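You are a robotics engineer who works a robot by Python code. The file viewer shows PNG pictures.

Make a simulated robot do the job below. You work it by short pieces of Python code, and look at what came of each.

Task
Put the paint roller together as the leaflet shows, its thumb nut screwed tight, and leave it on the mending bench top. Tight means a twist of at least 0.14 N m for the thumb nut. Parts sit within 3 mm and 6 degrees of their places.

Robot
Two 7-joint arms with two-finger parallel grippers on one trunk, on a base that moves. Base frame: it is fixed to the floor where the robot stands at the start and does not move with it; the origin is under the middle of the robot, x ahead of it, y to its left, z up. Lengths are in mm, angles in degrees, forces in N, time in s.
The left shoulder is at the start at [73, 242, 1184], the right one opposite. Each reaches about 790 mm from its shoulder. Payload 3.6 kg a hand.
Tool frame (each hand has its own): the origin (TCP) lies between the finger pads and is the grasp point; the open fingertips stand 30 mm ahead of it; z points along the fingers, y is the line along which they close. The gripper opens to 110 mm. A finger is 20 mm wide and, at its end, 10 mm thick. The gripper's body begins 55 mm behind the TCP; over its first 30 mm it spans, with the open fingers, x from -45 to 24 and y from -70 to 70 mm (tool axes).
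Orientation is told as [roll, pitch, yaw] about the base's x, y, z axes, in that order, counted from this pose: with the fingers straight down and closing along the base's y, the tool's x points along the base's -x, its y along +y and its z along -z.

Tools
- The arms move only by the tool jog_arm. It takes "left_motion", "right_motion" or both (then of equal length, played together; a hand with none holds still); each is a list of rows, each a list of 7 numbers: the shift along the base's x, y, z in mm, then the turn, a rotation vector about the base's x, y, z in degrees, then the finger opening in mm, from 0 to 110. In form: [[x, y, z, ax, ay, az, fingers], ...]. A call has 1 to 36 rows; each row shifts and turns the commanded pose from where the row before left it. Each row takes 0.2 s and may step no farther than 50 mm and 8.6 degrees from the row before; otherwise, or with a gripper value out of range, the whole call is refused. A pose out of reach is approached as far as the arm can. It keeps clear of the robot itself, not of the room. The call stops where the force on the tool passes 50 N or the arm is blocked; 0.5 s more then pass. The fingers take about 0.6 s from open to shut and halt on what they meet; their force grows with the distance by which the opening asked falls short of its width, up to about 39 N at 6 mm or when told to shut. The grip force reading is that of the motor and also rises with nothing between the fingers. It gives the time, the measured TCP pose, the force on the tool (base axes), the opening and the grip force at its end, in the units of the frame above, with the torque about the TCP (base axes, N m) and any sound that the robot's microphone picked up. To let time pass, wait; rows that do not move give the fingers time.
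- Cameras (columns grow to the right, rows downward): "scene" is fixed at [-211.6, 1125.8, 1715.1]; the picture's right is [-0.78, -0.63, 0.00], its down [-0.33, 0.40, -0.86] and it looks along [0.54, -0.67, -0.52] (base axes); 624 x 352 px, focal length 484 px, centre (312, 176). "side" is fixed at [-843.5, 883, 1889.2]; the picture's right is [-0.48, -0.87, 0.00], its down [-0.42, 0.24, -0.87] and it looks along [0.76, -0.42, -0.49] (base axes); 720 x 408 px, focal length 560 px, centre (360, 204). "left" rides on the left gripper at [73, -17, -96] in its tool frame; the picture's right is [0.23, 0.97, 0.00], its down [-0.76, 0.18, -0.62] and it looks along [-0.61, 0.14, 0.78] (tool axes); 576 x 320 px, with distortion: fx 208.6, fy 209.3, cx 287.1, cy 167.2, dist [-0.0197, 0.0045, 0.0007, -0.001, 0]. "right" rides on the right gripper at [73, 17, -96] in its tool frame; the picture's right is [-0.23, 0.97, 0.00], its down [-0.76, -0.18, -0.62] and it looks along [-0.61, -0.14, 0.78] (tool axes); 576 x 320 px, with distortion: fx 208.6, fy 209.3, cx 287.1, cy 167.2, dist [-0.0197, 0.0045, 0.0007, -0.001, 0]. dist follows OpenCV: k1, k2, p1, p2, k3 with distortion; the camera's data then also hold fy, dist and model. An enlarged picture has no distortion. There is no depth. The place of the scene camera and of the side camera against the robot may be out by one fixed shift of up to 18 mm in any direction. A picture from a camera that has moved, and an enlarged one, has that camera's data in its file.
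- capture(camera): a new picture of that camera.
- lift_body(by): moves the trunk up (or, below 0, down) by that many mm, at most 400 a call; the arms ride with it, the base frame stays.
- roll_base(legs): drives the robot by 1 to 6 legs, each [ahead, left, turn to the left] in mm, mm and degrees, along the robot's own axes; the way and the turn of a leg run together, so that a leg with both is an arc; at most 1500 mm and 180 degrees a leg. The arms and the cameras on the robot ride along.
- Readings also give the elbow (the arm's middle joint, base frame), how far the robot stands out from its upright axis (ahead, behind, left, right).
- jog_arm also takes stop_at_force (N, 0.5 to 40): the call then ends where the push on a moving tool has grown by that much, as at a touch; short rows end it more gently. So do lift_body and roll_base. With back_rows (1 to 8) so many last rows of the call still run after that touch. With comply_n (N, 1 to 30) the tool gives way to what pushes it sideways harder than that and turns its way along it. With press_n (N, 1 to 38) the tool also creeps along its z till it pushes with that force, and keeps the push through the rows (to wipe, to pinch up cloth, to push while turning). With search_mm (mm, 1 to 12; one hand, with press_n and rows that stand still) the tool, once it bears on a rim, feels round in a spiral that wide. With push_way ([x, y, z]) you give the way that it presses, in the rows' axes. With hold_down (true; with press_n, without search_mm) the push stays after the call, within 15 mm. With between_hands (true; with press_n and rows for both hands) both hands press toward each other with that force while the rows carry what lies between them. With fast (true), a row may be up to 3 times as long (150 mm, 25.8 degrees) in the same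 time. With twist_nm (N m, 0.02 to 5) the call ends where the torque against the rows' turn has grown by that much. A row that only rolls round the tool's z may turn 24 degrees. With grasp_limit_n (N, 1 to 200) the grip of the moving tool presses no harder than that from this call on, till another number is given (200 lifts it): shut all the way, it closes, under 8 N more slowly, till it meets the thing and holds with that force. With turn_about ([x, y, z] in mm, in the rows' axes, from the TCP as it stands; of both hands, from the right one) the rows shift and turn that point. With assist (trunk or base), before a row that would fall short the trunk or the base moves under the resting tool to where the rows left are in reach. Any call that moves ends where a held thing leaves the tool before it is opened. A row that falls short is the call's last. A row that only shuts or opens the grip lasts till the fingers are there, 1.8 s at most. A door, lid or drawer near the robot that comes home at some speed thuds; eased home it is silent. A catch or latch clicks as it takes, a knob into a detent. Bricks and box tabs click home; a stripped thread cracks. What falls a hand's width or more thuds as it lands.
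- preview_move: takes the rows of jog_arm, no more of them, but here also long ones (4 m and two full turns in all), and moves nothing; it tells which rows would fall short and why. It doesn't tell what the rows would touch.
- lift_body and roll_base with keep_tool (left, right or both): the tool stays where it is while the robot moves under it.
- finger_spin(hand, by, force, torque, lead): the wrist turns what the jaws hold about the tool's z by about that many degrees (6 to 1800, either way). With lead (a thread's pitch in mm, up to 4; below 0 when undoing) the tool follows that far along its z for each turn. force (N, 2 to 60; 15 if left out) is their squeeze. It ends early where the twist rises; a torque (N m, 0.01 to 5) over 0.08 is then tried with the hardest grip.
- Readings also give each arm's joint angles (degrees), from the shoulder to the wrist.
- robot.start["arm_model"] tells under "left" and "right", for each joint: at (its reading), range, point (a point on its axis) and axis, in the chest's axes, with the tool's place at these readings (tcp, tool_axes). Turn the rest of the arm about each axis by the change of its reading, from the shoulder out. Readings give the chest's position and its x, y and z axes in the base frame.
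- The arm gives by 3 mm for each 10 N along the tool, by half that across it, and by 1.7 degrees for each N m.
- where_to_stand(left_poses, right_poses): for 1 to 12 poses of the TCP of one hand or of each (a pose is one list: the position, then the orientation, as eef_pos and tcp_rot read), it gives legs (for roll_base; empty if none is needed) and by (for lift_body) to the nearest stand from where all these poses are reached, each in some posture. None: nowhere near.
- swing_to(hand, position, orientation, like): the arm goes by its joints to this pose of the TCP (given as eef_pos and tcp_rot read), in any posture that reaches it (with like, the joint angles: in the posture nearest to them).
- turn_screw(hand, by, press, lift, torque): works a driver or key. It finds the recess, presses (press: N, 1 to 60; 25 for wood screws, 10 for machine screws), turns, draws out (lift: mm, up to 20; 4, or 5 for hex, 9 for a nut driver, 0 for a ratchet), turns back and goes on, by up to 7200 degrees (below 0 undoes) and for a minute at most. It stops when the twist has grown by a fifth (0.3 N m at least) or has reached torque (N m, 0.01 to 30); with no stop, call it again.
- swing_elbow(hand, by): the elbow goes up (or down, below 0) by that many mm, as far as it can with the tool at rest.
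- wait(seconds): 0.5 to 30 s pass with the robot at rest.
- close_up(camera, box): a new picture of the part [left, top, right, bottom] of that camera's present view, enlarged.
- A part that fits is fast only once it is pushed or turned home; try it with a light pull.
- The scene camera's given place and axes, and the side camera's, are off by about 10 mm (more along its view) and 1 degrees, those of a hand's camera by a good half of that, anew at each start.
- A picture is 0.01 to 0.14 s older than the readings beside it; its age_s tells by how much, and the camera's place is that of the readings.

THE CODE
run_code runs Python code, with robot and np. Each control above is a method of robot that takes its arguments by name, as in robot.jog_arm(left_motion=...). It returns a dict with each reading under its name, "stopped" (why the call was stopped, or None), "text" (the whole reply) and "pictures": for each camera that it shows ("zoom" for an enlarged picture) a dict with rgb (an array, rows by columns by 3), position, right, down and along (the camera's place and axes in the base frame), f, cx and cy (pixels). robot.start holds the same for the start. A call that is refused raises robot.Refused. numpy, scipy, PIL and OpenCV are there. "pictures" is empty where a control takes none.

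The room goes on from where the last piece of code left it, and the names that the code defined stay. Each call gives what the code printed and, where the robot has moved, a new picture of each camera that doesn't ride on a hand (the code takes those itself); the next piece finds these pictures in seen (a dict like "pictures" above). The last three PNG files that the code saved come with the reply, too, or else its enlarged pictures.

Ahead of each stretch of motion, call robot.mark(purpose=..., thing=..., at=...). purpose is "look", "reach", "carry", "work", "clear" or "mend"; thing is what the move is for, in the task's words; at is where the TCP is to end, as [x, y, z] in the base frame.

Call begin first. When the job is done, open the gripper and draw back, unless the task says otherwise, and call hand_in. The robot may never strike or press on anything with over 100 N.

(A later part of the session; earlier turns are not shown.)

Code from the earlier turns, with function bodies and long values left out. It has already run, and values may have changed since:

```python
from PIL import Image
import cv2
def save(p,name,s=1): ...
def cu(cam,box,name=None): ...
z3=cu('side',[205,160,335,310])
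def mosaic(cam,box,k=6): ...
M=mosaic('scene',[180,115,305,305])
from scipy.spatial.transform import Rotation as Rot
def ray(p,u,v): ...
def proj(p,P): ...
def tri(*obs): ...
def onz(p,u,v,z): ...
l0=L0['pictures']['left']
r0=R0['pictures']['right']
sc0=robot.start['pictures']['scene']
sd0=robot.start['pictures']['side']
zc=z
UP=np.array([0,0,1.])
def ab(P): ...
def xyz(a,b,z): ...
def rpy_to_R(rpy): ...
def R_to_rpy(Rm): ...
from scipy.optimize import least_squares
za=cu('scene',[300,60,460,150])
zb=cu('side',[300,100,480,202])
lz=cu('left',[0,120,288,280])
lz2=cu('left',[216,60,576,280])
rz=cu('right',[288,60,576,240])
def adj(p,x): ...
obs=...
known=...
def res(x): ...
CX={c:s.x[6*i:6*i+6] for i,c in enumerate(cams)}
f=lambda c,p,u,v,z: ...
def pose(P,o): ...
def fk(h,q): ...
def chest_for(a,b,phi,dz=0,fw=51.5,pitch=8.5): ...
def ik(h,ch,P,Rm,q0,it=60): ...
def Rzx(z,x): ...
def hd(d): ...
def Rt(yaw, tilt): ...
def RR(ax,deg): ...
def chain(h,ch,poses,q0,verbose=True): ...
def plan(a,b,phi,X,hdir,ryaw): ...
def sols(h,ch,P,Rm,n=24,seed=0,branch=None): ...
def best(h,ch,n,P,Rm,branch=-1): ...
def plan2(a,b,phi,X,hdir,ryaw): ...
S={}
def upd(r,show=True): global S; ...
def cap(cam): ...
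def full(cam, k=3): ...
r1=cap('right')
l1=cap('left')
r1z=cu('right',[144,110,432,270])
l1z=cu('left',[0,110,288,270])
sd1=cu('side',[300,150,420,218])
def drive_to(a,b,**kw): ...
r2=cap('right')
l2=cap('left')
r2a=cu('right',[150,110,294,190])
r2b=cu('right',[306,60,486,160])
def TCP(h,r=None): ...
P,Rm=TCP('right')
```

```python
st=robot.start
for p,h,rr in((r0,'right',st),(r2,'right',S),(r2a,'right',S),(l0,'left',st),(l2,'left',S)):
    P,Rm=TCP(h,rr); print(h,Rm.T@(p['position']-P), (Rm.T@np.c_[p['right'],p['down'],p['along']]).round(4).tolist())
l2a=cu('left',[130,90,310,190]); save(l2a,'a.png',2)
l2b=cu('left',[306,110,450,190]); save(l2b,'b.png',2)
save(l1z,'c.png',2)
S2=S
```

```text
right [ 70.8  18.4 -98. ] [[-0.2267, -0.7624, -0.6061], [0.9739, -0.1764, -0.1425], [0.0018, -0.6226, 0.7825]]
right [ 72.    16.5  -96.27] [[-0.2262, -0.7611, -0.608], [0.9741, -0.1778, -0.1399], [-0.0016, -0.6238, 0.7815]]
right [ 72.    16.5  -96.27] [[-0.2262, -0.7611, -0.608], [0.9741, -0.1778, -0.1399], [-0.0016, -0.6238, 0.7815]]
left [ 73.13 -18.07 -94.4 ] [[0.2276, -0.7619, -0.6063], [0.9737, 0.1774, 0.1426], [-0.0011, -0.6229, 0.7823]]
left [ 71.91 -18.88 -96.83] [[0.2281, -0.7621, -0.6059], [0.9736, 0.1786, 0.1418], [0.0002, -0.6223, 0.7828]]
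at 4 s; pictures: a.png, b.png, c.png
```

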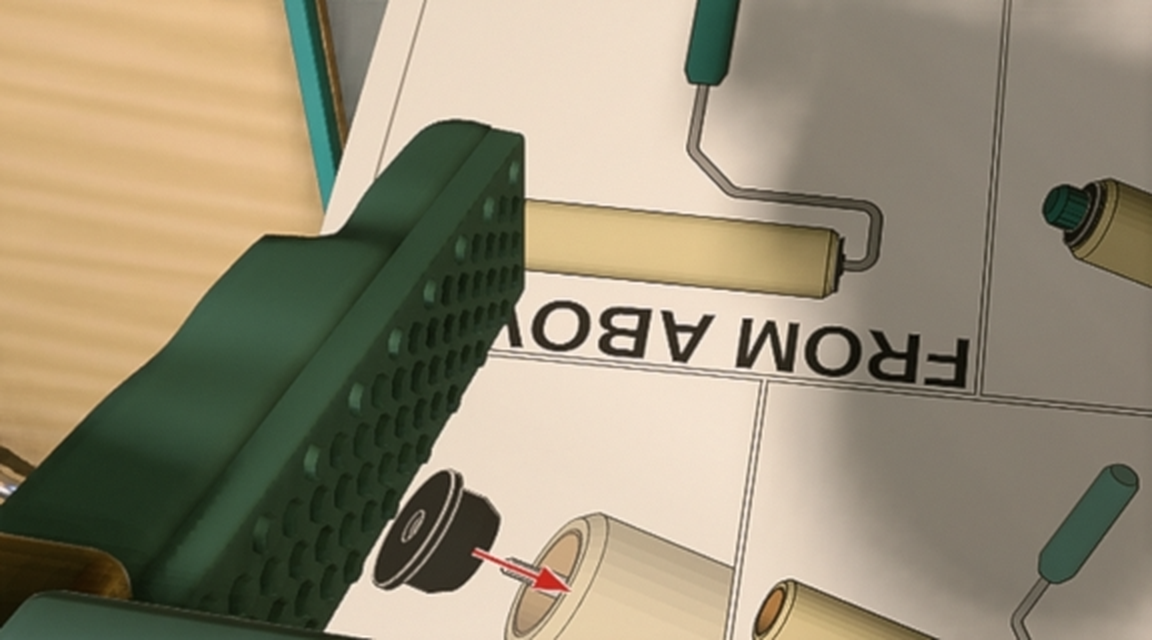

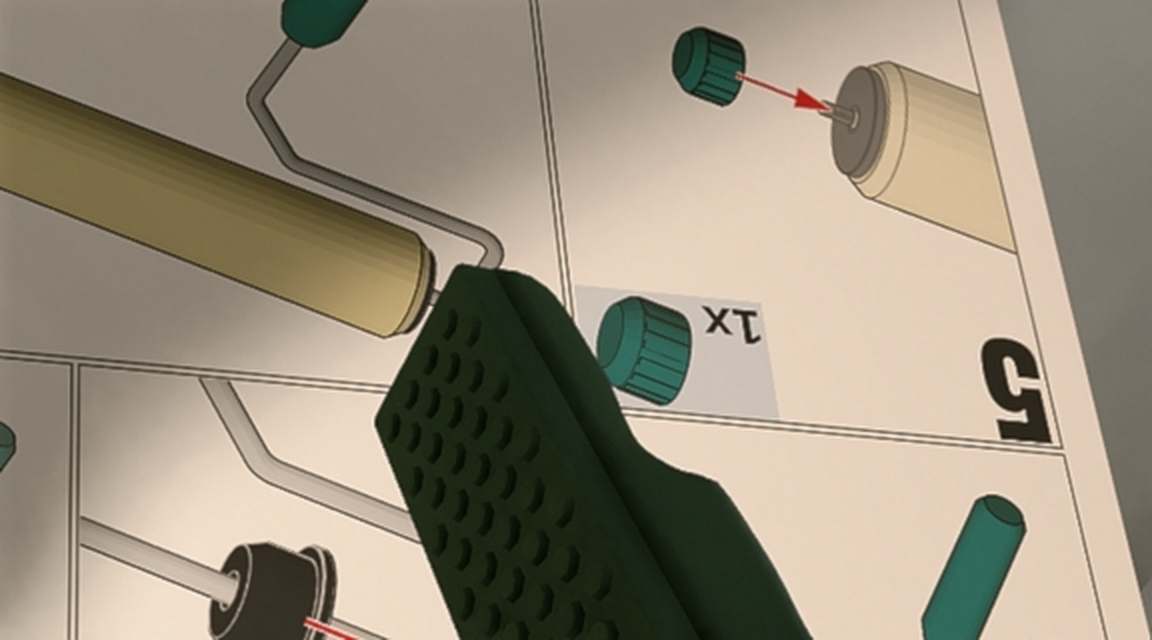

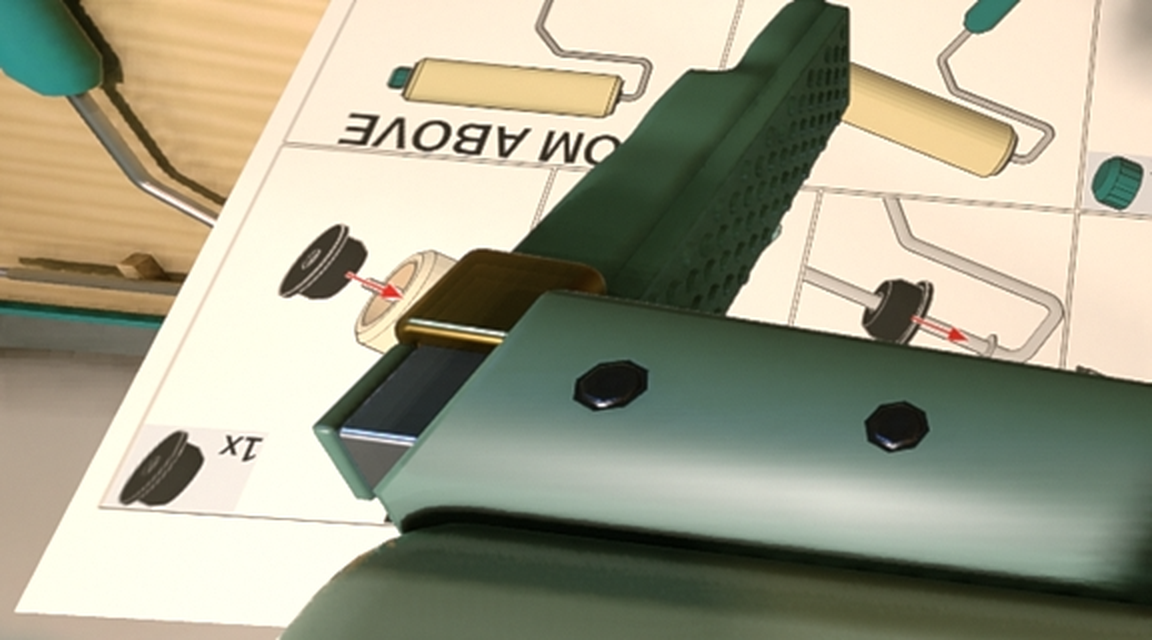

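```python
def orth(Mx): U,_,V=np.linalg.svd(Mx); return U@V
NOM={'right':(np.array([72.6,17,-96.]),orth(np.array([[-0.2270,-0.7620,-0.6064],[0.9739,-0.1776,-0.1415],[0,-0.6227,0.7824]]))),
     'left':(np.array([72.6,-17,-96.]),orth(np.array([[0.2270,-0.7620,-0.6064],[0.9739,0.1776,0.1415],[0,-0.6227,0.7824]])))}
VIEWS={}
def tag(p,cam,r=None):
    p['cam']=cam
    if cam in NOM:
        t,Rn=NOM[cam]; Rc=orth(np.c_[p['right'],p['down'],p['along']]); Rtl=Rc@Rn.T; Ptl=p['position']-Rtl@t
        key=(cam,)+tuple(np.round(p['position'],1))
        if key not in VIEWS:
            if r is not None:
                P,Rm=TCP(cam,r)
                if np.linalg.norm(P-Ptl)<8: Ptl=(P+Ptl)/2; Rtl=orth(Rm+Rtl)
            VIEWS[key]=(Ptl,Rtl)
        p['view']=key
    return p
for p in (l0,lz,lz2): tag(p,'left',st)
for p in (r0,rz): tag(p,'right',st)
for p in (r1,r1z): tag(p,'right')
for p in (l1,l1z): tag(p,'left')
for p in (r2,r2a,r2b): tag(p,'right',S2)
for p in (l2,l2a,l2b): tag(p,'left',S2)
for p in (M,za,sc0): tag(p,'scene')
for p in (z3,zc,zb,sd0,sd1): tag(p,'side')
CAL={'scene':CX['sc'].copy(),'side':CX['sd'].copy(),'left':np.zeros(6),'right':np.zeros(6)}; DV={}
def cal(p,C=None,dv=None,toolframe=False):
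    C=C or CAL; c=p['cam']
    if c not in NOM: return adj(p,C[c])
    t,Rn=NOM[c]; x=C[c]; t=t+x[:3]; Rn=Rot.from_rotvec(np.radians(x[3:])).as_matrix()@Rn
    if toolframe: P,Rm=np.zeros(3),np.eye(3)
    else:
        P,Rm=VIEWS[p['view']]; d=(DV if dv is None else dv).get(p['view'])
        if d is not None: P=P+d[:3]; Rm=Rot.from_rotvec(np.radians(d[3:])).as_matrix()@Rm
    q=dict(p); q['position']=P+Rm@t; Rc=Rm@Rn; q['right'],q['down'],q['along']=Rc.T
    return q
OBS={n:[(p,u,v,1.2) for c,p,u,v in o] for n,o in obs.items()}
def add(n,p,u,v,s=2,sig=1.0): OBS.setdefault(n,[]).append((p,u/s,v/s,sig))
add('trayN',r2b,725,84); add('trayN',r1z,714,28); add('trayF',r2a,136,299); add('trayF',sd1,1239,360); add('trayF',r1,234,353,sig=0.8)
add('BR',r2b,833,163); add('BR',r1z,795,63); add('TR',l1z,16,611,sig=2)
add('cap1top',r2a,557,354); add('cap1top',sd1,999,413); add('cap1top',zc,957,400); add('cap2top',sd1,1104,334)
add('benchFR',r1,38,241,sig=1); add('benchFR',r2,130,155,sig=1)
add('hend',r1z,430,180); add('hend',r2b,138,387); add('hend',M,667,314,1,2)
add('lh_end',r2,991,151,sig=1); add('lh2_end',r1,1023,166,sig=1); add('lh1_end',l2b,1003,512,sig=3); add('nut5',l2b,708,66,sig=3)
add('frameBR',r2b,881,170); add('frameBR',r1z,816,69); add('frameBR',lz2,129,291); add('frameBR',z3,1035,429,sig=1.5)
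TOOLPTS=[(r2a,378/2,205/2,[10,-54.9,30]),(r2a,479/2,390/2,[-10,-54.9,30]),(r2b,446/2,241/2,[10,54.9,30]),(r2b,438/2,430/2,[-10,54.9,30]),
         (l2a,524/2,134/2,[10,-54.9,30]),(l2a,525/2,290/2,[-10,-54.9,30]),(l2b,458/2,265/2,[10,54.9,30]),(l2b,375/2,421/2,[-10,54.9,30])]
KNOWN=[(p,u,v,Pt,2.0 if i<4 else 6) for i,(c,p,u,v,Pt) in enumerate(known)]
P1,R1=VIEWS[r1['view']]
KNOWN+=[(sd1,1037/2,226/2,P1+R1@[-10,-54.9,30],2.5),(sd1,1098/2,239/2,P1+R1@[10,-54.9,30],2.5)]
PTS={}; FING=np.zeros(3)
def bundle(show=True):
    global CAL,DV,FING
    names=[n for n in OBS if len({(o[0].get('view') or o[0]['cam']) for o in OBS[n]})>1]; cams=list(CAL)
    vs=sorted({o[0]['view'] for n in names for o in OBS[n] if 'view' in o[0]})
    P0=[PTS[n] if n in PTS else tri(*[(cal(p),u,v) for p,u,v,_ in OBS[n]])[0] for n in names]
    def unpack(x):
        return {c:x[6*i:6*i+6] for i,c in enumerate(cams)}, x[24:27], {v:x[27+6*i:33+6*i] for i,v in enumerate(vs)}, dict(zip(names,x[27+6*len(vs):].reshape(-1,3)))
    def res(x,lab=None):
        C,fg,dv,g=unpack(x); r=[]; cache={}
        def cc(p):
            if id(p) not in cache: cache[id(p)]=cal(p,C,dv)
            return cache[id(p)]
        for n in names:
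            for p,u,v,sg in OBS[n]:
                e=(proj(cc(p),g[n])-[u,v]); r+=list(e/sg)
                if lab is not None and np.abs(e/sg).max()>2: lab.append((n,p['cam'],e.round(1)))
        for p,u,v,Pt,sg in KNOWN: r+=list((proj(cc(p),Pt)-[u,v])/sg)
        for p,u,v,Pt in TOOLPTS:
            Pt=np.array(Pt,float); Pt=Pt+fg*[np.sign(Pt[0]),np.sign(Pt[1]),1]
            e=proj(cal(p,C,toolframe=True),Pt)-[u,v]; r+=list(e/1.5)
            if lab is not None: lab.append(('finger',p['cam'],e.round(1)))
        r+=list(fg/[0.7,0.7,1.5])
        for c in cams:
            s=(14,0.8) if c not in NOM else (5,0.5); r+=list(C[c][:3]/s[0])+list(C[c][3:]/s[1])
        for v in vs: r+=list(dv[v][:3]/0.8)+list(dv[v][3:]/0.08)
        r+=[(g['BL'][2]-g['BR'][2])/1,(g['TL'][2]-g['TR'][2])/1,(g['trayN'][2]-g['trayF'][2])/0.7,(g['foot'][2]-g['BL'][2])/3,(g['cap1top'][2]-g['cap2top'][2])/0.5]
        return np.array(r)
    x0=np.r_[np.concatenate([CAL[c] for c in cams]),FING,np.concatenate([DV.get(v,np.zeros(6)) for v in vs]),np.ravel(P0)]
    s=least_squares(res,x0,loss='soft_l1',f_scale=1.5)
    CAL,FING,dv,g=unpack(s.x); DV.update(dv); PTS.update(g); lab=[]; res(s.x,lab)
    cov=np.sqrt(np.diag(np.linalg.inv(s.jac.T@s.jac)))
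    if show:
        print('cost',s.cost,'fing',FING)
        for i,c in enumerate(cams): print(c,CAL[c],'+-',cov[6*i:6*i+6])
        print(lab)
        for n in names: print(n,ab(g[n]),end='; ')
bundle()
```

```text
cost 30.729966595771383 fing [-0.51  0.67 -0.77]
scene [-10.1   -5.36 -22.13   0.28   0.28   0.01] +- [4.68 4.68 4.39 0.16 0.21 0.15]
side [ -5.8    9.79 -12.5    0.08   0.03   0.3 ] +- [6.88 4.82 7.25 0.15 0.27 0.15]
left [ 4.24 -0.17 -8.1   0.55  0.07  0.37] +- [1.08 0.6  1.59 0.16 0.24 0.13]
right [-11.44   0.08   8.98   0.57   0.18  -0.07] +- [0.96 0.59 1.53 0.2  0.26 0.13]
[('trayN', 'side', array([-3.3, -2.1])), ('finger', 'right', array([-1.2, -0.8])), ('finger', 'right', array([1.4, 0. ])), ('finger', 'right', array([-0.2,  0.9])), ('finger', 'right', array([0.4, 0. ])), ('finger', 'left', array([0.2, 0.9])), ('finger', 'left', array([-0.3, -0.4])), ('finger', 'left', array([ 0. , -0.4])), ('finger', 'left', array([-0.2, -0.2]))]
TL [ 798.3  187.6 1065.1]; BL [649.1 187.  803.8]; BR [ 648.3 -232.   804.4]; TR [ 797.1 -231.5 1064.9]; trayN [ 611.6 -265.5  814.1]; trayF [ 592.3 -762.3  813.9]; cap2top [ 629.2 -726.9  831. ]; lh_end [ 655.2 -148.4  815.6]; lh2_end [656.9  50.6 818. ]; lh1_end [725.  162.9 936.1]; nut5 [675.5 116.2 849.9]; foot [840.9 188.8 802.4]; cap1top [ 636.9 -655.9  831. ]; benchFR [ 415.6 -840.6  806.9]; hend [ 640.6 -428.9  822. ]; frameBR [ 651.4 -223.1  811. ];
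at 4 s; pictures: none, as the robot has not moved
```

```python
from scipy.spatial.transform import Slerp
def chest():
    return np.array(S['chest position'],float), orth(np.array(S['chest axes'],float).T)
GAP={'left':110.,'right':110.}
def path(h,wps,step=42,astep=7.5,n=None,start=None,smooth=2,ease=True):
    """wps: list of (P,R,gap); None keeps. Returns rows along a rounded path."""
    P,Rm=start or TCP(h); g=GAP[h]; Ps=[P];Rs=[Rm];gs=[g]
    for w in wps:
        w=list(w)+[None]*(3-len(w))
        Ps.append(Ps[-1] if w[0] is None else np.array(w[0],float)); Rs.append(Rs[-1] if w[1] is None else w[1]); gs.append(gs[-1] if w[2] is None else w[2])
    Ps=np.array(Ps); RS=Rot.from_matrix(np.array(Rs))
    d=[max(np.linalg.norm(Ps[i+1]-Ps[i])/step,np.degrees((RS[i+1]*RS[i].inv()).magnitude())/astep,1e-3) for i in range(len(Ps)-1)]
    T=np.r_[0,np.cumsum(d)]; N=n or int(np.ceil(T[-1]+(1 if ease and T[-1]>1 else 0)))
    w=np.ones(N)
    if ease and N>2: w[0]=w[-1]=0.5
    t=np.clip(np.r_[0,np.cumsum(w)]/w.sum()*T[-1],0,T[-1])
    PP=np.array([np.interp(t,T,Ps[:,k]) for k in range(3)]).T; RQ=Slerp(T,RS)(t); G=np.interp(t,T,gs)
    if len(wps)>1:
        for _ in range(smooth): PP[1:-1]=0.5*PP[1:-1]+0.25*(PP[:-2]+PP[2:])
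    return [[float(v) for v in np.r_[PP[i+1]-PP[i],np.degrees((RQ[i+1]*RQ[i].inv()).as_rotvec()),G[i+1]]] for i in range(N)]
def jog(L=None,R=None,show=True,**kw):
    a={}
    if L is not None and R is not None:
        n=max(len(L),len(R)); L=L+[[0.]*6+[L[-1][6]]]*(n-len(L)); R=R+[[0.]*6+[R[-1][6]]]*(n-len(R))
    if L is not None: a['left_motion']=L; GAP['left']=L[-1][6]
    if R is not None: a['right_motion']=R; GAP['right']=R[-1][6]
    return upd(robot.jog_arm(**a,**kw),show)
def prev(L=None,R=None):
    a={}
    if L is not None: a['left_motion']=L
    if R is not None: a['right_motion']=R
    print(robot.preview_move(**a)['text'])
def mark(p,t,P): robot.mark(purpose=p,thing=t,at=[round(float(v),1) for v in P])
def swing(h,P,Rm,like=None):
    kw={} if like is None else {'like':[float(v) for v in like]}
    return upd(robot.swing_to(hand=h,position=[float(v) for v in P],orientation=[float(v) for v in R_to_rpy(Rm)],**kw))
def listsols(h,P,Rm,branch,n=30):
    for s in sorted([s for s in sols(h,chest(),P,Rm,n=n,branch=branch) if np.sign(s[1][5])==branch],key=lambda s:s[2][2]): print(round(s[0]),s[1].round(0),s[2].round(0))
Ppre=xyz(625,-722,915); Rpre=Rt(-25,0)
print('fk check',fk('right',S['right_joint angles'])[0]@chest()[1].T+chest()[0],S['right_eef_pos'])
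listsols('right',Ppre,Rpre,1)
rows=path('right',[(Ppre,Rpre,60)]); prev(R=rows)
chain('right',chest(),[('1',xyz(550,-550,1035),Rt(-13,0)),('2',xyz(590,-636,975),Rt(-19,0)),('3',Ppre,Rpre),('4',xyz(629,-727,846),Rpre)],S['right_joint angles'])
```

```text
fk check [ 685.34  -85.68 1093.35] [686.1, -84.8, 1093.2]
1 [ 56.  -7.  38.  84.  71. 163.  83.] [ 437. -534.  991.]
1 [  74.   56.  -68.   84. -139.  109. -171.] [ 344. -790. 1112.]
1 [  74.   56.  -68.   84. -139.  109. -171.] [ 344. -790. 1112.]
1 [  74.   56.  -69.   84. -139.  109. -171.] [ 344. -790. 1112.]
4 [  80.   57.  -77.   84. -133.  105. -168.] [ 345. -792. 1127.]
7 [  87.   57.  -87.   84. -126.   99. -165.] [ 347. -794. 1145.]
8 [  90.   57.  -91.   84. -124.   97. -164.] [ 348. -794. 1153.]
8 [  90.   57.  -92.   84. -123.   97. -164.] [ 349. -794. 1154.]
11 [  97.   57. -102.   84. -117.   91. -161.] [ 353. -793. 1172.]
12 [ 100.   57. -107.   84. -114.   89. -160.] [ 354. -793. 1180.]
14 [ 110.   54. -122.   84. -104.   81. -158.] [ 362. -787. 1207.]
12 [ 117.   50. -135.   84.  -94.   73. -157.] [ 371. -777. 1232.]
every row is in reach
r 1        True 0 [ 106.   52.  -92.  117. -120.  112. -146.] elbow [ 373. -779. 1212.]
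r 2        True 0 [ 100.   58.  -95.  104. -123.  104. -154.] elbow [ 349. -796. 1186.]
r 3        True 0 [  93.   57.  -97.   84. -120.   94. -163.] elbow [ 350. -794. 1162.]
r 4        True 0 [  85.   54.  -96.   77. -119.   85. -162.] elbow [ 361. -783. 1130.]
at 4 s; pictures: scene, side
```

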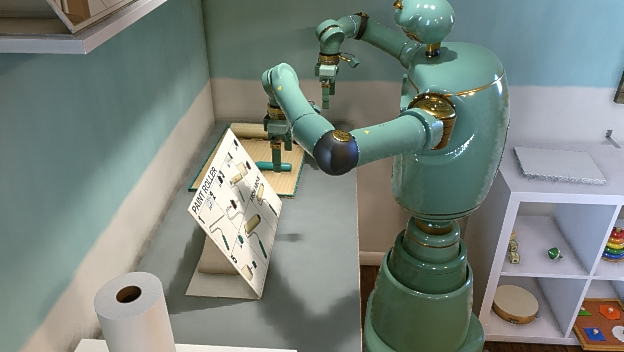

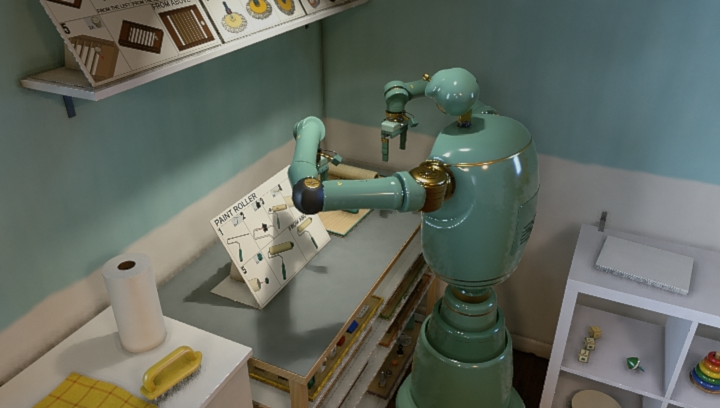

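```python
g=lambda p,u,v,z: ab(onz(cal(p),u,v,z))
tag(r0,'right');
print('skirting foot',g(r0,165,51,0),g(r0,256,121.5,0),g(l0,131,60,0),g(r1,171,38,0),g(r1,150,0,0),g(r2,191,8,0))
listsols('right',Ppre,Rt(-15,0),-1)
def jpath(h,q0,q1,n=8):
    c,Rc=chest()
    for t in np.linspace(0,1,n+1):
        p,r,pts,_=fk(h,np.array(q0)*(1-t)+np.array(q1)*t); print(round(t,2),'tcp',ab(Rc@p+c).round(0),'wrist',ab(Rc@pts[5]+c).round(0),'elbow',ab(Rc@pts[3]+c).round(0))
q1,ok,el=ik('right',chest(),Ppre,Rt(-15,0),[55,35,-45,84,90,-120,60]); print(q1,ok,ab(el))
jpath('right',S['right_joint angles'],q1)
```

```text
skirting foot [-148.1 -853.3    0. ] [ 430.6 -856.5    0. ] [ 340.2 -866.2    0. ] [ 355.  -861.6    0. ] [ 200.6 -853.     0. ] [ 317.3 -867.3    0. ]
1 [  47.   32.  -11.   84.  109. -163.   89.] [ 359. -707.  991.]
1 [  47.   32.  -11.   84.  109. -163.   89.] [ 359. -707.  991.]
1 [  56.   -7.   38.   84.   37. -163.   39.] [ 437. -533.  992.]
2 [  57.   -8.   38.   84.   36. -162.   38.] [ 438. -532.  992.]
3 [  57.   -8.   39.   84.   33. -161.   36.] [ 439. -530.  994.]
12 [  60.  -11.   44.   85.   19. -152.   25.] [ 447. -516. 1006.]
10 [  62.  -13.   48.   84.   12. -147.   19.] [ 452. -509. 1014.]
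25 [  52.   43.  -29.   84.  107. -139.   79.] [ 347. -750. 1030.]
27 [  53.   44.  -31.   84.  107. -137.   78.] [ 346. -753. 1034.]
5 [  69.  -18.   59.   84.  -10. -133.    3.] [ 467. -487. 1044.]
41 [  61.   51.  -47.   84.  109. -123.   74.] [ 342. -775. 1070.]
42 [  62.   52.  -49.   84.  109. -122.   73.] [ 342. -777. 1074.]
1 [  77.  -22.   73.   84.  -29. -119.  -10.] [ 481. -472. 1083.]
50 [  70.   55.  -61.   84.  111. -114.   71.] [ 343. -786. 1099.]
53 [  72.   55.  -65.   84.  111. -111.   70.] [ 343. -788. 1106.]
50 [  85.   57.  -84.   84.  114. -101.   66.] [ 347. -794. 1140.]
50 [  85.   57.  -85.   84.  114. -100.   66.] [ 347. -794. 1141.]
48 [ 92.  57. -94.  84. 116. -96.  64.] [ 350. -794. 1158.]
47 [ 94.  57. -98.  84. 117. -94.  64.] [ 351. -794. 1164.]
46 [  96.   57. -101.   84.  117.  -92.   63.] [ 352. -794. 1170.]
18 [ 114.   52. -129.   84.  125.  -77.   56.] [ 366. -782. 1220.]
[  57.14   48.04  -39.15   84.33  108.03 -129.54   75.74] True [ 343.5 -766.  1053.2]
0.0 tcp [ 512. -463. 1093.] wrist [ 512. -463. 1283.] elbow [ 416. -734. 1244.]
0.12 tcp [ 514. -382. 1118.] wrist [ 538. -482. 1278.] elbow [ 417. -738. 1217.]
0.25 tcp [ 545. -331. 1196.] wrist [ 562. -506. 1268.] elbow [ 415. -743. 1190.]
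0.38 tcp [ 627. -351. 1279.] wrist [ 585. -535. 1252.] elbow [ 410. -748. 1163.]
0.5 tcp [ 734. -444. 1295.] wrist [ 604. -567. 1232.] elbow [ 402. -752. 1138.]
0.62 tcp [ 804. -562. 1218.] wrist [ 619. -603. 1206.] elbow [ 391. -756. 1114.]
0.75 tcp [ 796. -653. 1088.] wrist [ 628. -641. 1176.] elbow [ 377. -759. 1091.]
0.88 tcp [ 721. -699.  976.] wrist [ 630. -681. 1142.] elbow [ 362. -763. 1071.]
1.0 tcp [ 625. -722.  915.] wrist [ 625. -722. 1105.] elbow [ 344. -766. 1053.]
at 4 s; pictures: none, as the robot has not moved
```

```python
scs=tag(cu('scene',[350,225,430,270]),'scene'); save(scs,'a.png',2)
rs=tag(cu('right',[50,0,230,100]),'right',S); save(rs,'b.png',2)
Image.fromarray(r1['rgb'][0:100,100:280]).resize((1080,600),Image.BICUBIC).save('c.png')
```

```text
at 4 s; pictures: a.png, b.png, c.png
```

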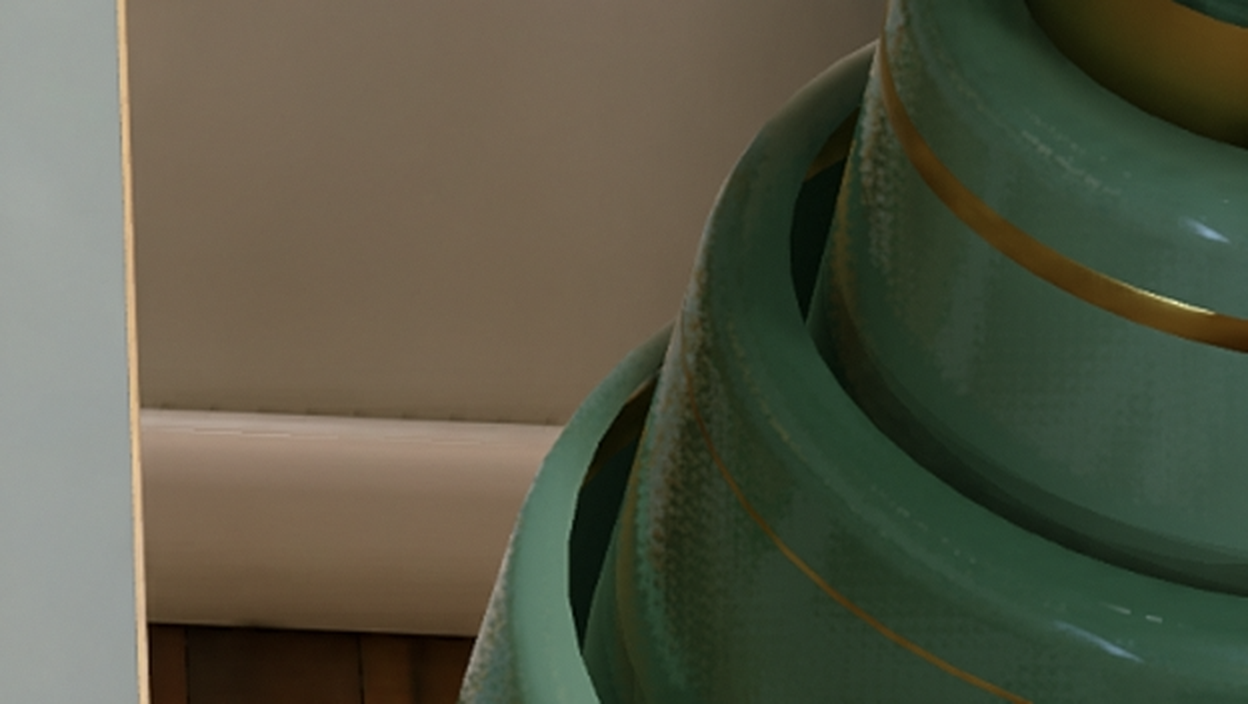

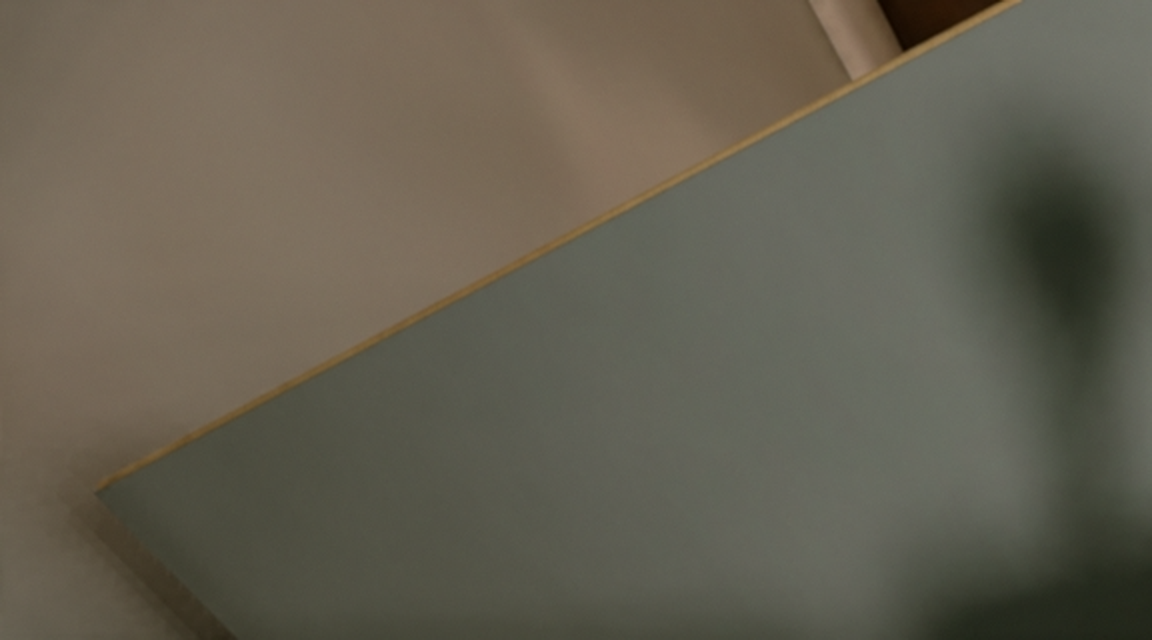

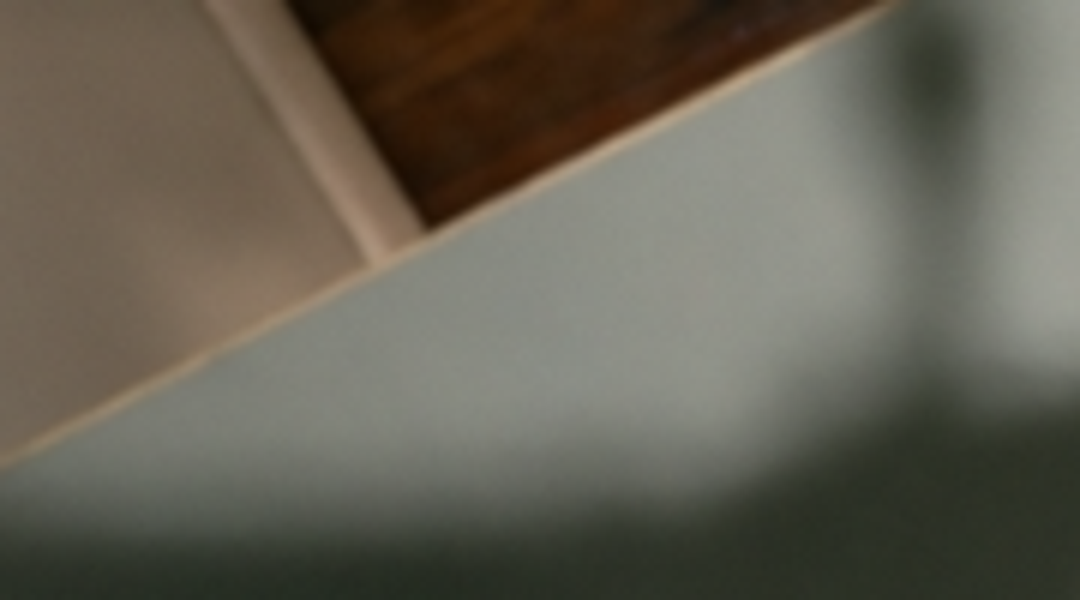

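```python
for z_ in (70,80,90):
    print(z_,g(scs,150/2,407/2,z_),g(rs,852/2,76/2,z_),g(r1,100+372/6,260/6,z_))
print('foot',g(scs,160/2,624/2,0),g(rs,902/2,48/2,0),g(r1,100+428/6,226/6,0))
print('bench',g(rs,96/2,491/2,803),g(rs,236/2,638/2,803),g(rs,1020/2,2/2,803), g(sd1,312/2,94/2,803), g(sc0,216,121,803))
```

```text
70 [ 352.7 -883.1   70. ] [ 322.4 -878.6   70. ] [ 362.1 -880.7   70. ]
80 [ 353.4 -871.2   80. ] [ 323.6 -874.7   80. ] [ 362.8 -875.2   80. ]
90 [ 354.1 -859.3   90. ] [ 324.8 -870.7   90. ] [ 363.4 -869.7   90. ]
foot [ 346.2 -856.4    0. ] [ 312.9 -861.9    0. ] [ 354.4 -859.2    0. ]
bench [ 415.2 -846.8  803. ] [ 459.2 -847.8  803. ] [ 411.7 -543.9  803. ] [1007.3 -835.7  803. ] [1011.3 -831.3  803. ]
at 4 s; pictures: none, as the robot has not moved
```

```python
Rpre=Rt(-30,0)
mark('reach','end cap',xyz(629,-727,846))
r=jog(R=path('right',[(xyz(600,-670,965),Rt(-25,0),70),(xyz(629,-727,900),Rpre,56)]))
def hcu(cam,box,name=None):
    p=tag(cu(cam,box),cam,S)
    if name: save(p,name,2)
    return p
def hcap(cam,name=None):
    p=tag(cap(cam),cam,S)
    if name: save(p,name,2)
    return p
r3=hcap('right','a.png'); r3z=hcu('right',[205,80,385,180],'b.png')
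```

```text
t 6.9 stopped: None
l [ 617.1  -73.1 1080.8] rot [0.0, 0.0, 28.3] F [-0.6, -0.1, 0.1] T [0.0, 0.01, -0.02] gap 109.9 grip 0.1 
   q [ 106.   56.  -82.  113.  144. -126.  103.] elb [ 472.2  172.8 1212.8]
r [ 629.7 -724.7  899.9] rot [-0.3, 0.1, 5.1] F [-0.2, 0.8, -0.1] T [-0.04, 0.0, -0.01] gap 56.2 grip 0.0 
   q [  91.   56.  -96.   82. -120.   92. -158.] elb [ 352.7 -791.7 1156.2]
base [ 143.7 -274.1] phi -6.7 out [581.0, 314.0, 550.0, 549.0] chest [ 200.1 -284.2 1186.1]
right joints allow a turn about the tool's z of: [350.0, -10.0]
at 7 s; pictures: scene, side, a.png, b.png
```

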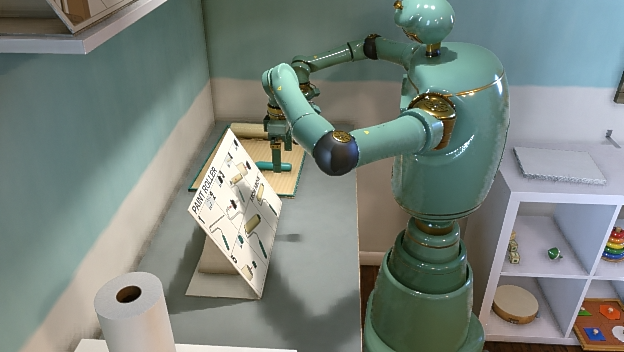

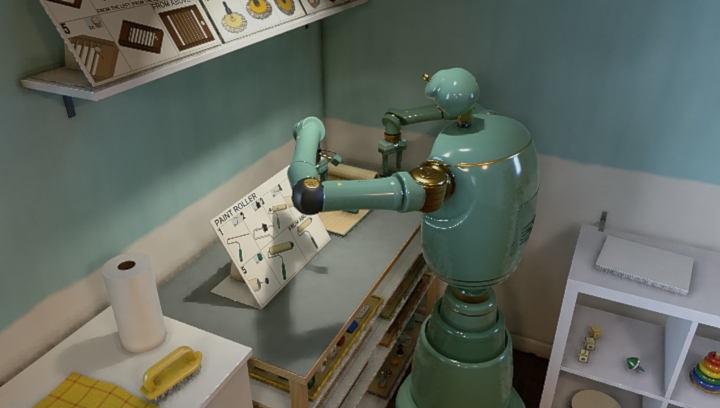

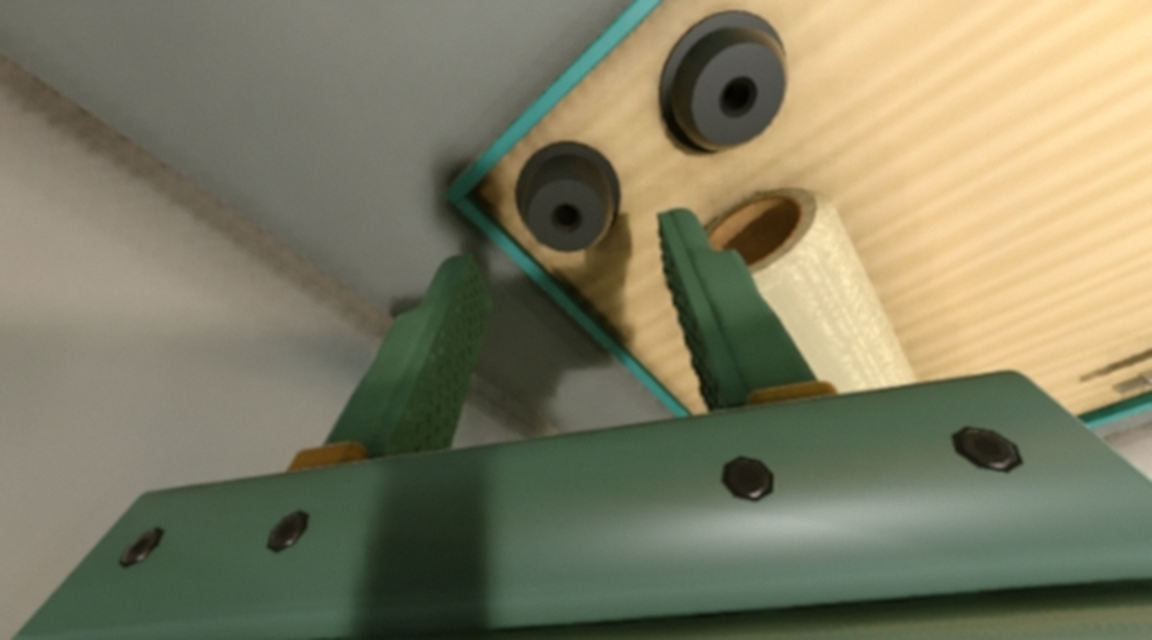

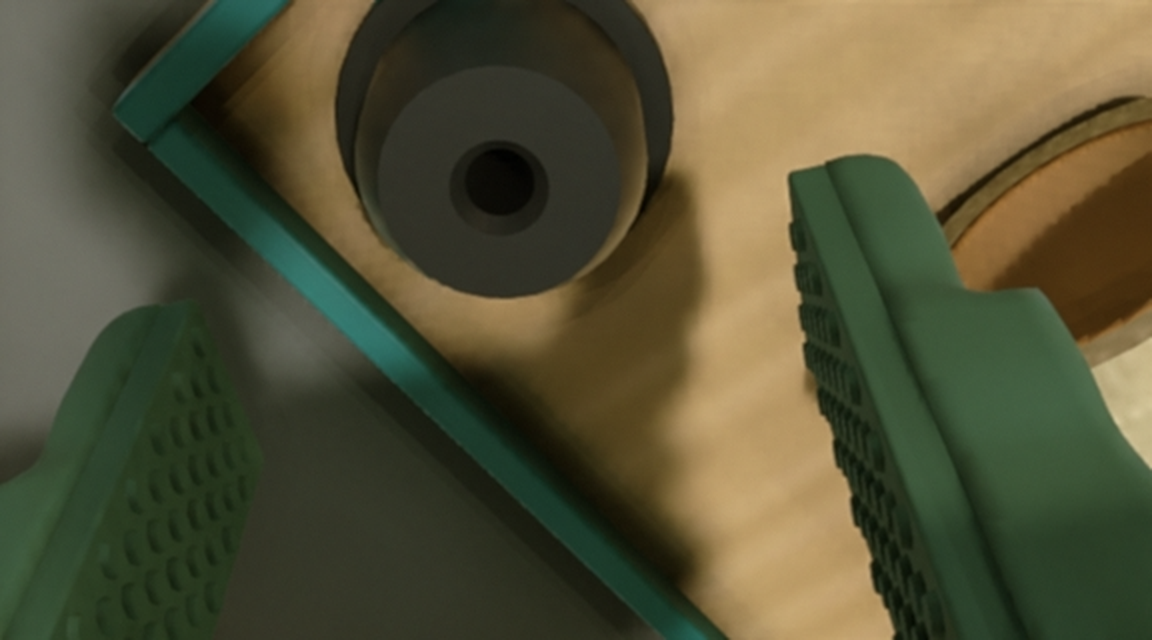

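```python
r3y=hcu('right',[280,0,442,90]); r3x=hcu('right',[205,55,367,145]); r3s=hcu('right',[320,85,500,185])
add('cap2top',r3z,500,188); add('trayF',r3z,114,110); add('cap1top',r3,738,96,sig=0.5)
TOOLPTS+=[(r3z,193/2,298/2,[10,-28.1,30]),(r3z,264/2,458/2,[-10,-28.1,30]),(r3z,789/2,174/2,[10,28.1,30])]
bundle()
def circ(C,ax,r,n=90):
    ax=np.array(ax,float); ax/=np.linalg.norm(ax); u=np.cross(ax,[0.3,0.5,0.81]); u/=np.linalg.norm(u); v=np.cross(ax,u); t=np.linspace(0,2*np.pi,n)[:,None]
    return np.array(C)+r*(np.cos(t)*u+np.sin(t)*v)
def draw(p,curves,name,s=2,toolframe=False,gamma=1.0,dots=True):
    im=np.array(Image.fromarray((255*(p['rgb']/255.)**gamma).astype(np.uint8)).resize((p['rgb'].shape[1]*s,p['rgb'].shape[0]*s),Image.LANCZOS)); q=cal(p,toolframe=toolframe)
    for c in curves:
        for u,v in np.atleast_2d(proj(q,c))*s:
            if abs(u)<1e4 and abs(v)<1e4: cv2.circle(im,(int(round(u)),int(round(v))),1,(255,0,255),-1)
    Image.fromarray(im).save(name)
CAPP=[(0,15),(0,6),(-9,18.5),(-22,22.5),(-24.5,22.5)]
def capc(top,ax=UP): return [circ(np.array(top)+d*np.array(ax),ax,r) for d,r in CAPP]
draw(r3y,capc(PTS['cap1top']),'a.png',gamma=0.6); draw(r3x,capc(PTS['cap2top']),'b.png',gamma=0.6); draw(sd1,capc(PTS['cap2top'])+capc(PTS['cap1top']),'c.png',gamma=0.6)
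```

```text
cost 32.44437238238532 fing [-0.46  0.73 -0.59]
scene [-10.83  -4.66 -22.34   0.27   0.25   0.02] +- [3.86 4.17 4.15 0.15 0.19 0.14]
side [ -6.78  10.69 -12.72   0.06   0.01   0.29] +- [5.62 3.69 6.6  0.13 0.23 0.13]
left [ 4.39 -0.19 -8.01  0.55  0.04  0.37] +- [0.76 0.51 1.39 0.15 0.22 0.11]
right [-11.38   0.38   9.13   0.65   0.14  -0.04] +- [0.65 0.38 1.39 0.13 0.2  0.1 ]
[('trayN', 'side', array([-3.3, -2.2])), ('finger', 'right', array([-1.9, -1.3])), ('finger', 'right', array([ 1.1, -0.2])), ('finger', 'right', array([-0.5,  0.4])), ('finger', 'right', array([ 0.1, -0. ])), ('finger', 'left', array([0.2, 0.7])), ('finger', 'left', array([-0.3, -0.3])), ('finger', 'left', array([ 0.1, -0.5])), ('finger', 'left', array([-0.2, -0. ])), ('finger', 'right', array([1.4, 1.2])), ('finger', 'right', array([-0.3,  0.3])), ('finger', 'right', array([ 0.4, -0. ]))]
TL [ 798.5  187.8 1064.9]; BL [649.4 187.1 803.4]; BR [ 648.6 -232.4  804.1]; TR [ 797.5 -231.9 1064.8]; trayN [ 611.9 -265.9  813.9]; trayF [ 592.3 -763.4  813.8]; cap2top [ 629.8 -727.9  830.7]; lh_end [ 655.5 -148.9  815.2]; lh2_end [657.2  50.4 817.6]; lh1_end [725.3 163.1 935.9]; nut5 [675.7 116.3 849.7]; foot [841.3 188.8 802.1]; cap1top [ 637.4 -657.1  830.6]; benchFR [ 415.4 -841.1  807.4]; hend [ 640.9 -429.4  821.8]; frameBR [ 651.7 -223.5  810.6];
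at 7 s; pictures: a.png, b.png, c.png
```

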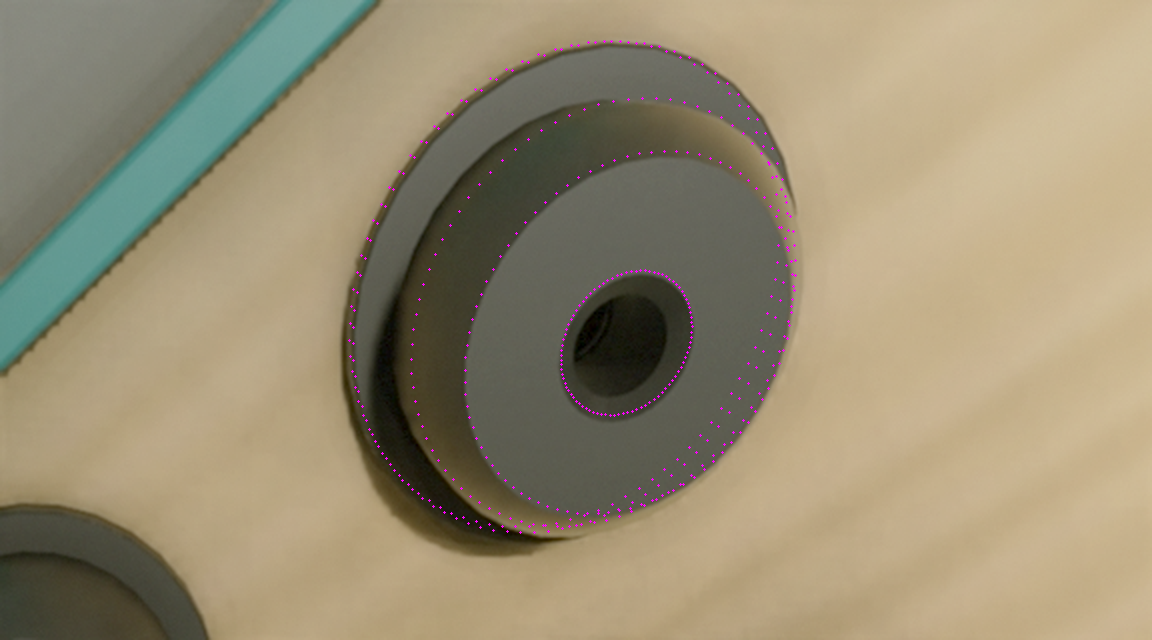

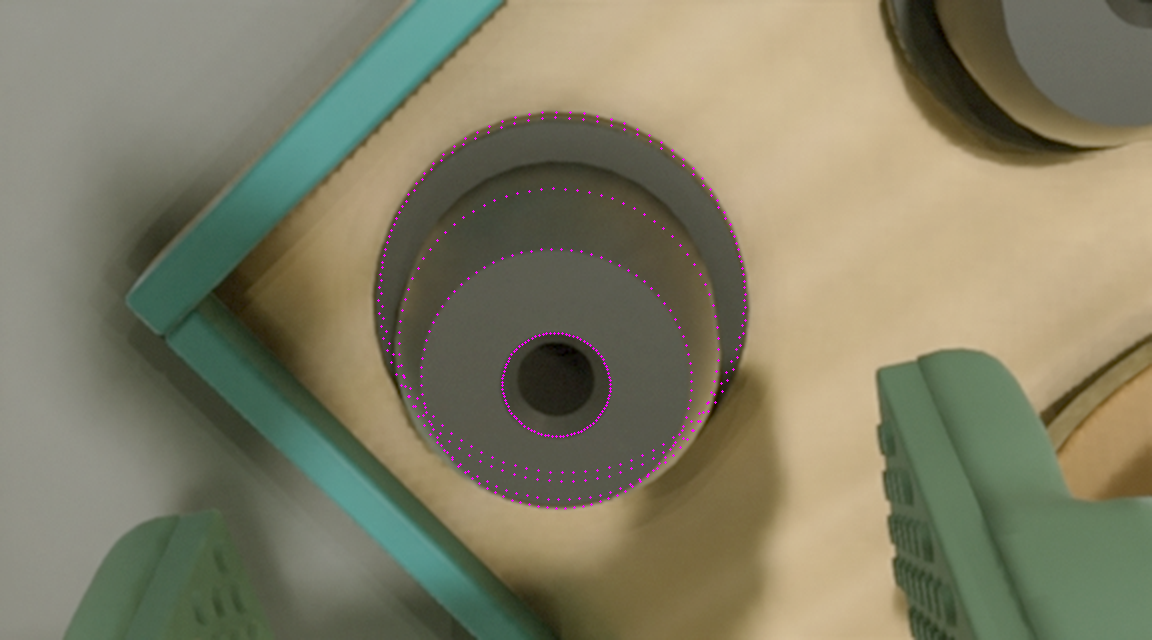

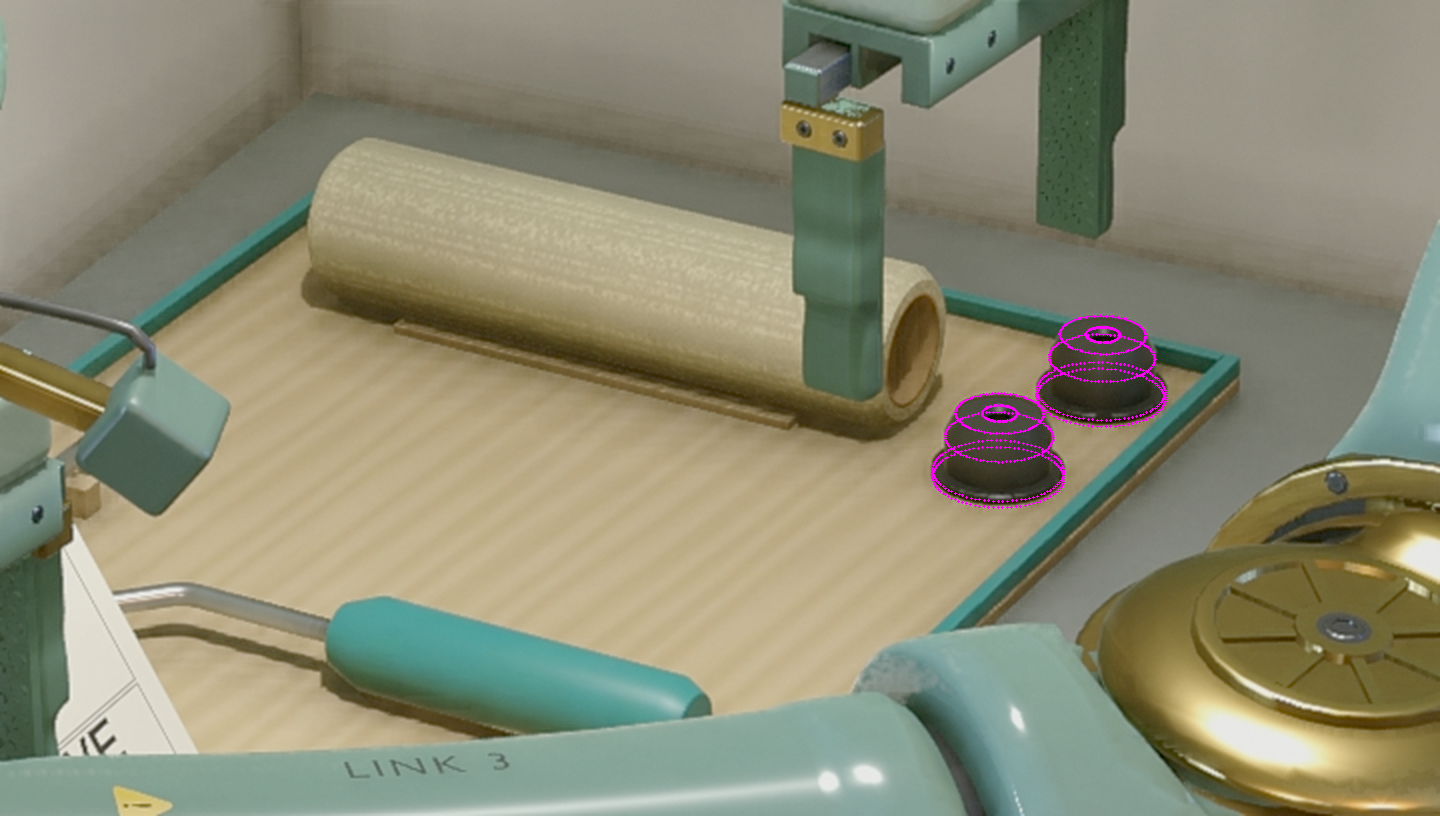

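```python
def cur(h):
    p=tag(cap(h),h,S); P,Rm=VIEWS[p['view']]; d=DV.get(p['view'])
    if d is not None: P=P+d[:3]; Rm=Rot.from_rotvec(np.radians(d[3:])).as_matrix()@Rm
    return P,Rm
st0=cur('right'); print(ab(st0[0]))
Pg=PTS['cap2top']+[0,0,15.3]
mark('reach','end cap',Pg)
r=jog(R=path('right',[(Pg+[0,0,8],Rpre,50)],start=st0,step=25),show=False)
r=jog(R=[[0,0,-8,0,0,0,50]],stop_at_force=5)
r4=hcu('right',[205,80,385,180],'a.png')
if r['stopped'] is None:
    r=jog(R=[[0,0,0,0,0,0,0]],grasp_limit_n=25)
    r4b=hcu('right',[205,80,385,180],'b.png')
```

```text
[ 629.4 -724.6  900. ]
t 9.0 stopped: None
l [ 617.2  -73.1 1080.7] rot [0.0, 0.0, 28.3] F [0.6, -0.9, -0.7] T [0.02, 0.0, 0.03] gap 109.9 grip 0.2 
   q [ 106.   56.  -82.  113.  144. -126.  103.] elb [ 472.2  172.8 1212.8]
r [ 627.9 -731.1  845.3] rot [0.1, -0.2, 5.1] F [-0.1, -1.1, 0.0] T [0.0, 0.0, 0.05] gap 49.7 grip 0.1 
   q [  84.   54.  -96.   77. -119.   84. -157.] elb [ 359.  -785.  1129.7]
base [ 143.7 -274.1] phi -6.7 out [580.0, 314.0, 550.0, 543.0] chest [ 200.2 -284.2 1186.1]
right joints allow a turn about the tool's z of: [350.0, -10.0]
t 10.0 stopped: None
l [ 617.2  -73.1 1080.7] rot [0.0, 0.0, 28.3] F [-0.9, -1.1, 0.0] T [0.0, -0.01, 0.03] gap 109.9 grip 0.1 
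   q [ 106.   56.  -82.  113.  144. -126.  103.] elb [ 472.2  172.8 1212.8]
r [ 627.9 -730.7  845.6] rot [0.3, 0.1, 5.1] F [-0.7, -0.3, -0.2] T [0.0, -0.01, -0.01] gap 35.1 grip 22.5 
   q [  84.   54.  -96.   77. -119.   84. -157.] elb [ 359.  -785.  1129.7]
base [ 143.7 -274.1] phi -6.7 out [580.0, 314.0, 550.0, 543.0] chest [ 200.2 -284.2 1186.1]
right joints allow a turn about the tool's z of: [350.0, -10.0]
at 10 s; pictures: scene, side, a.png, b.png
```

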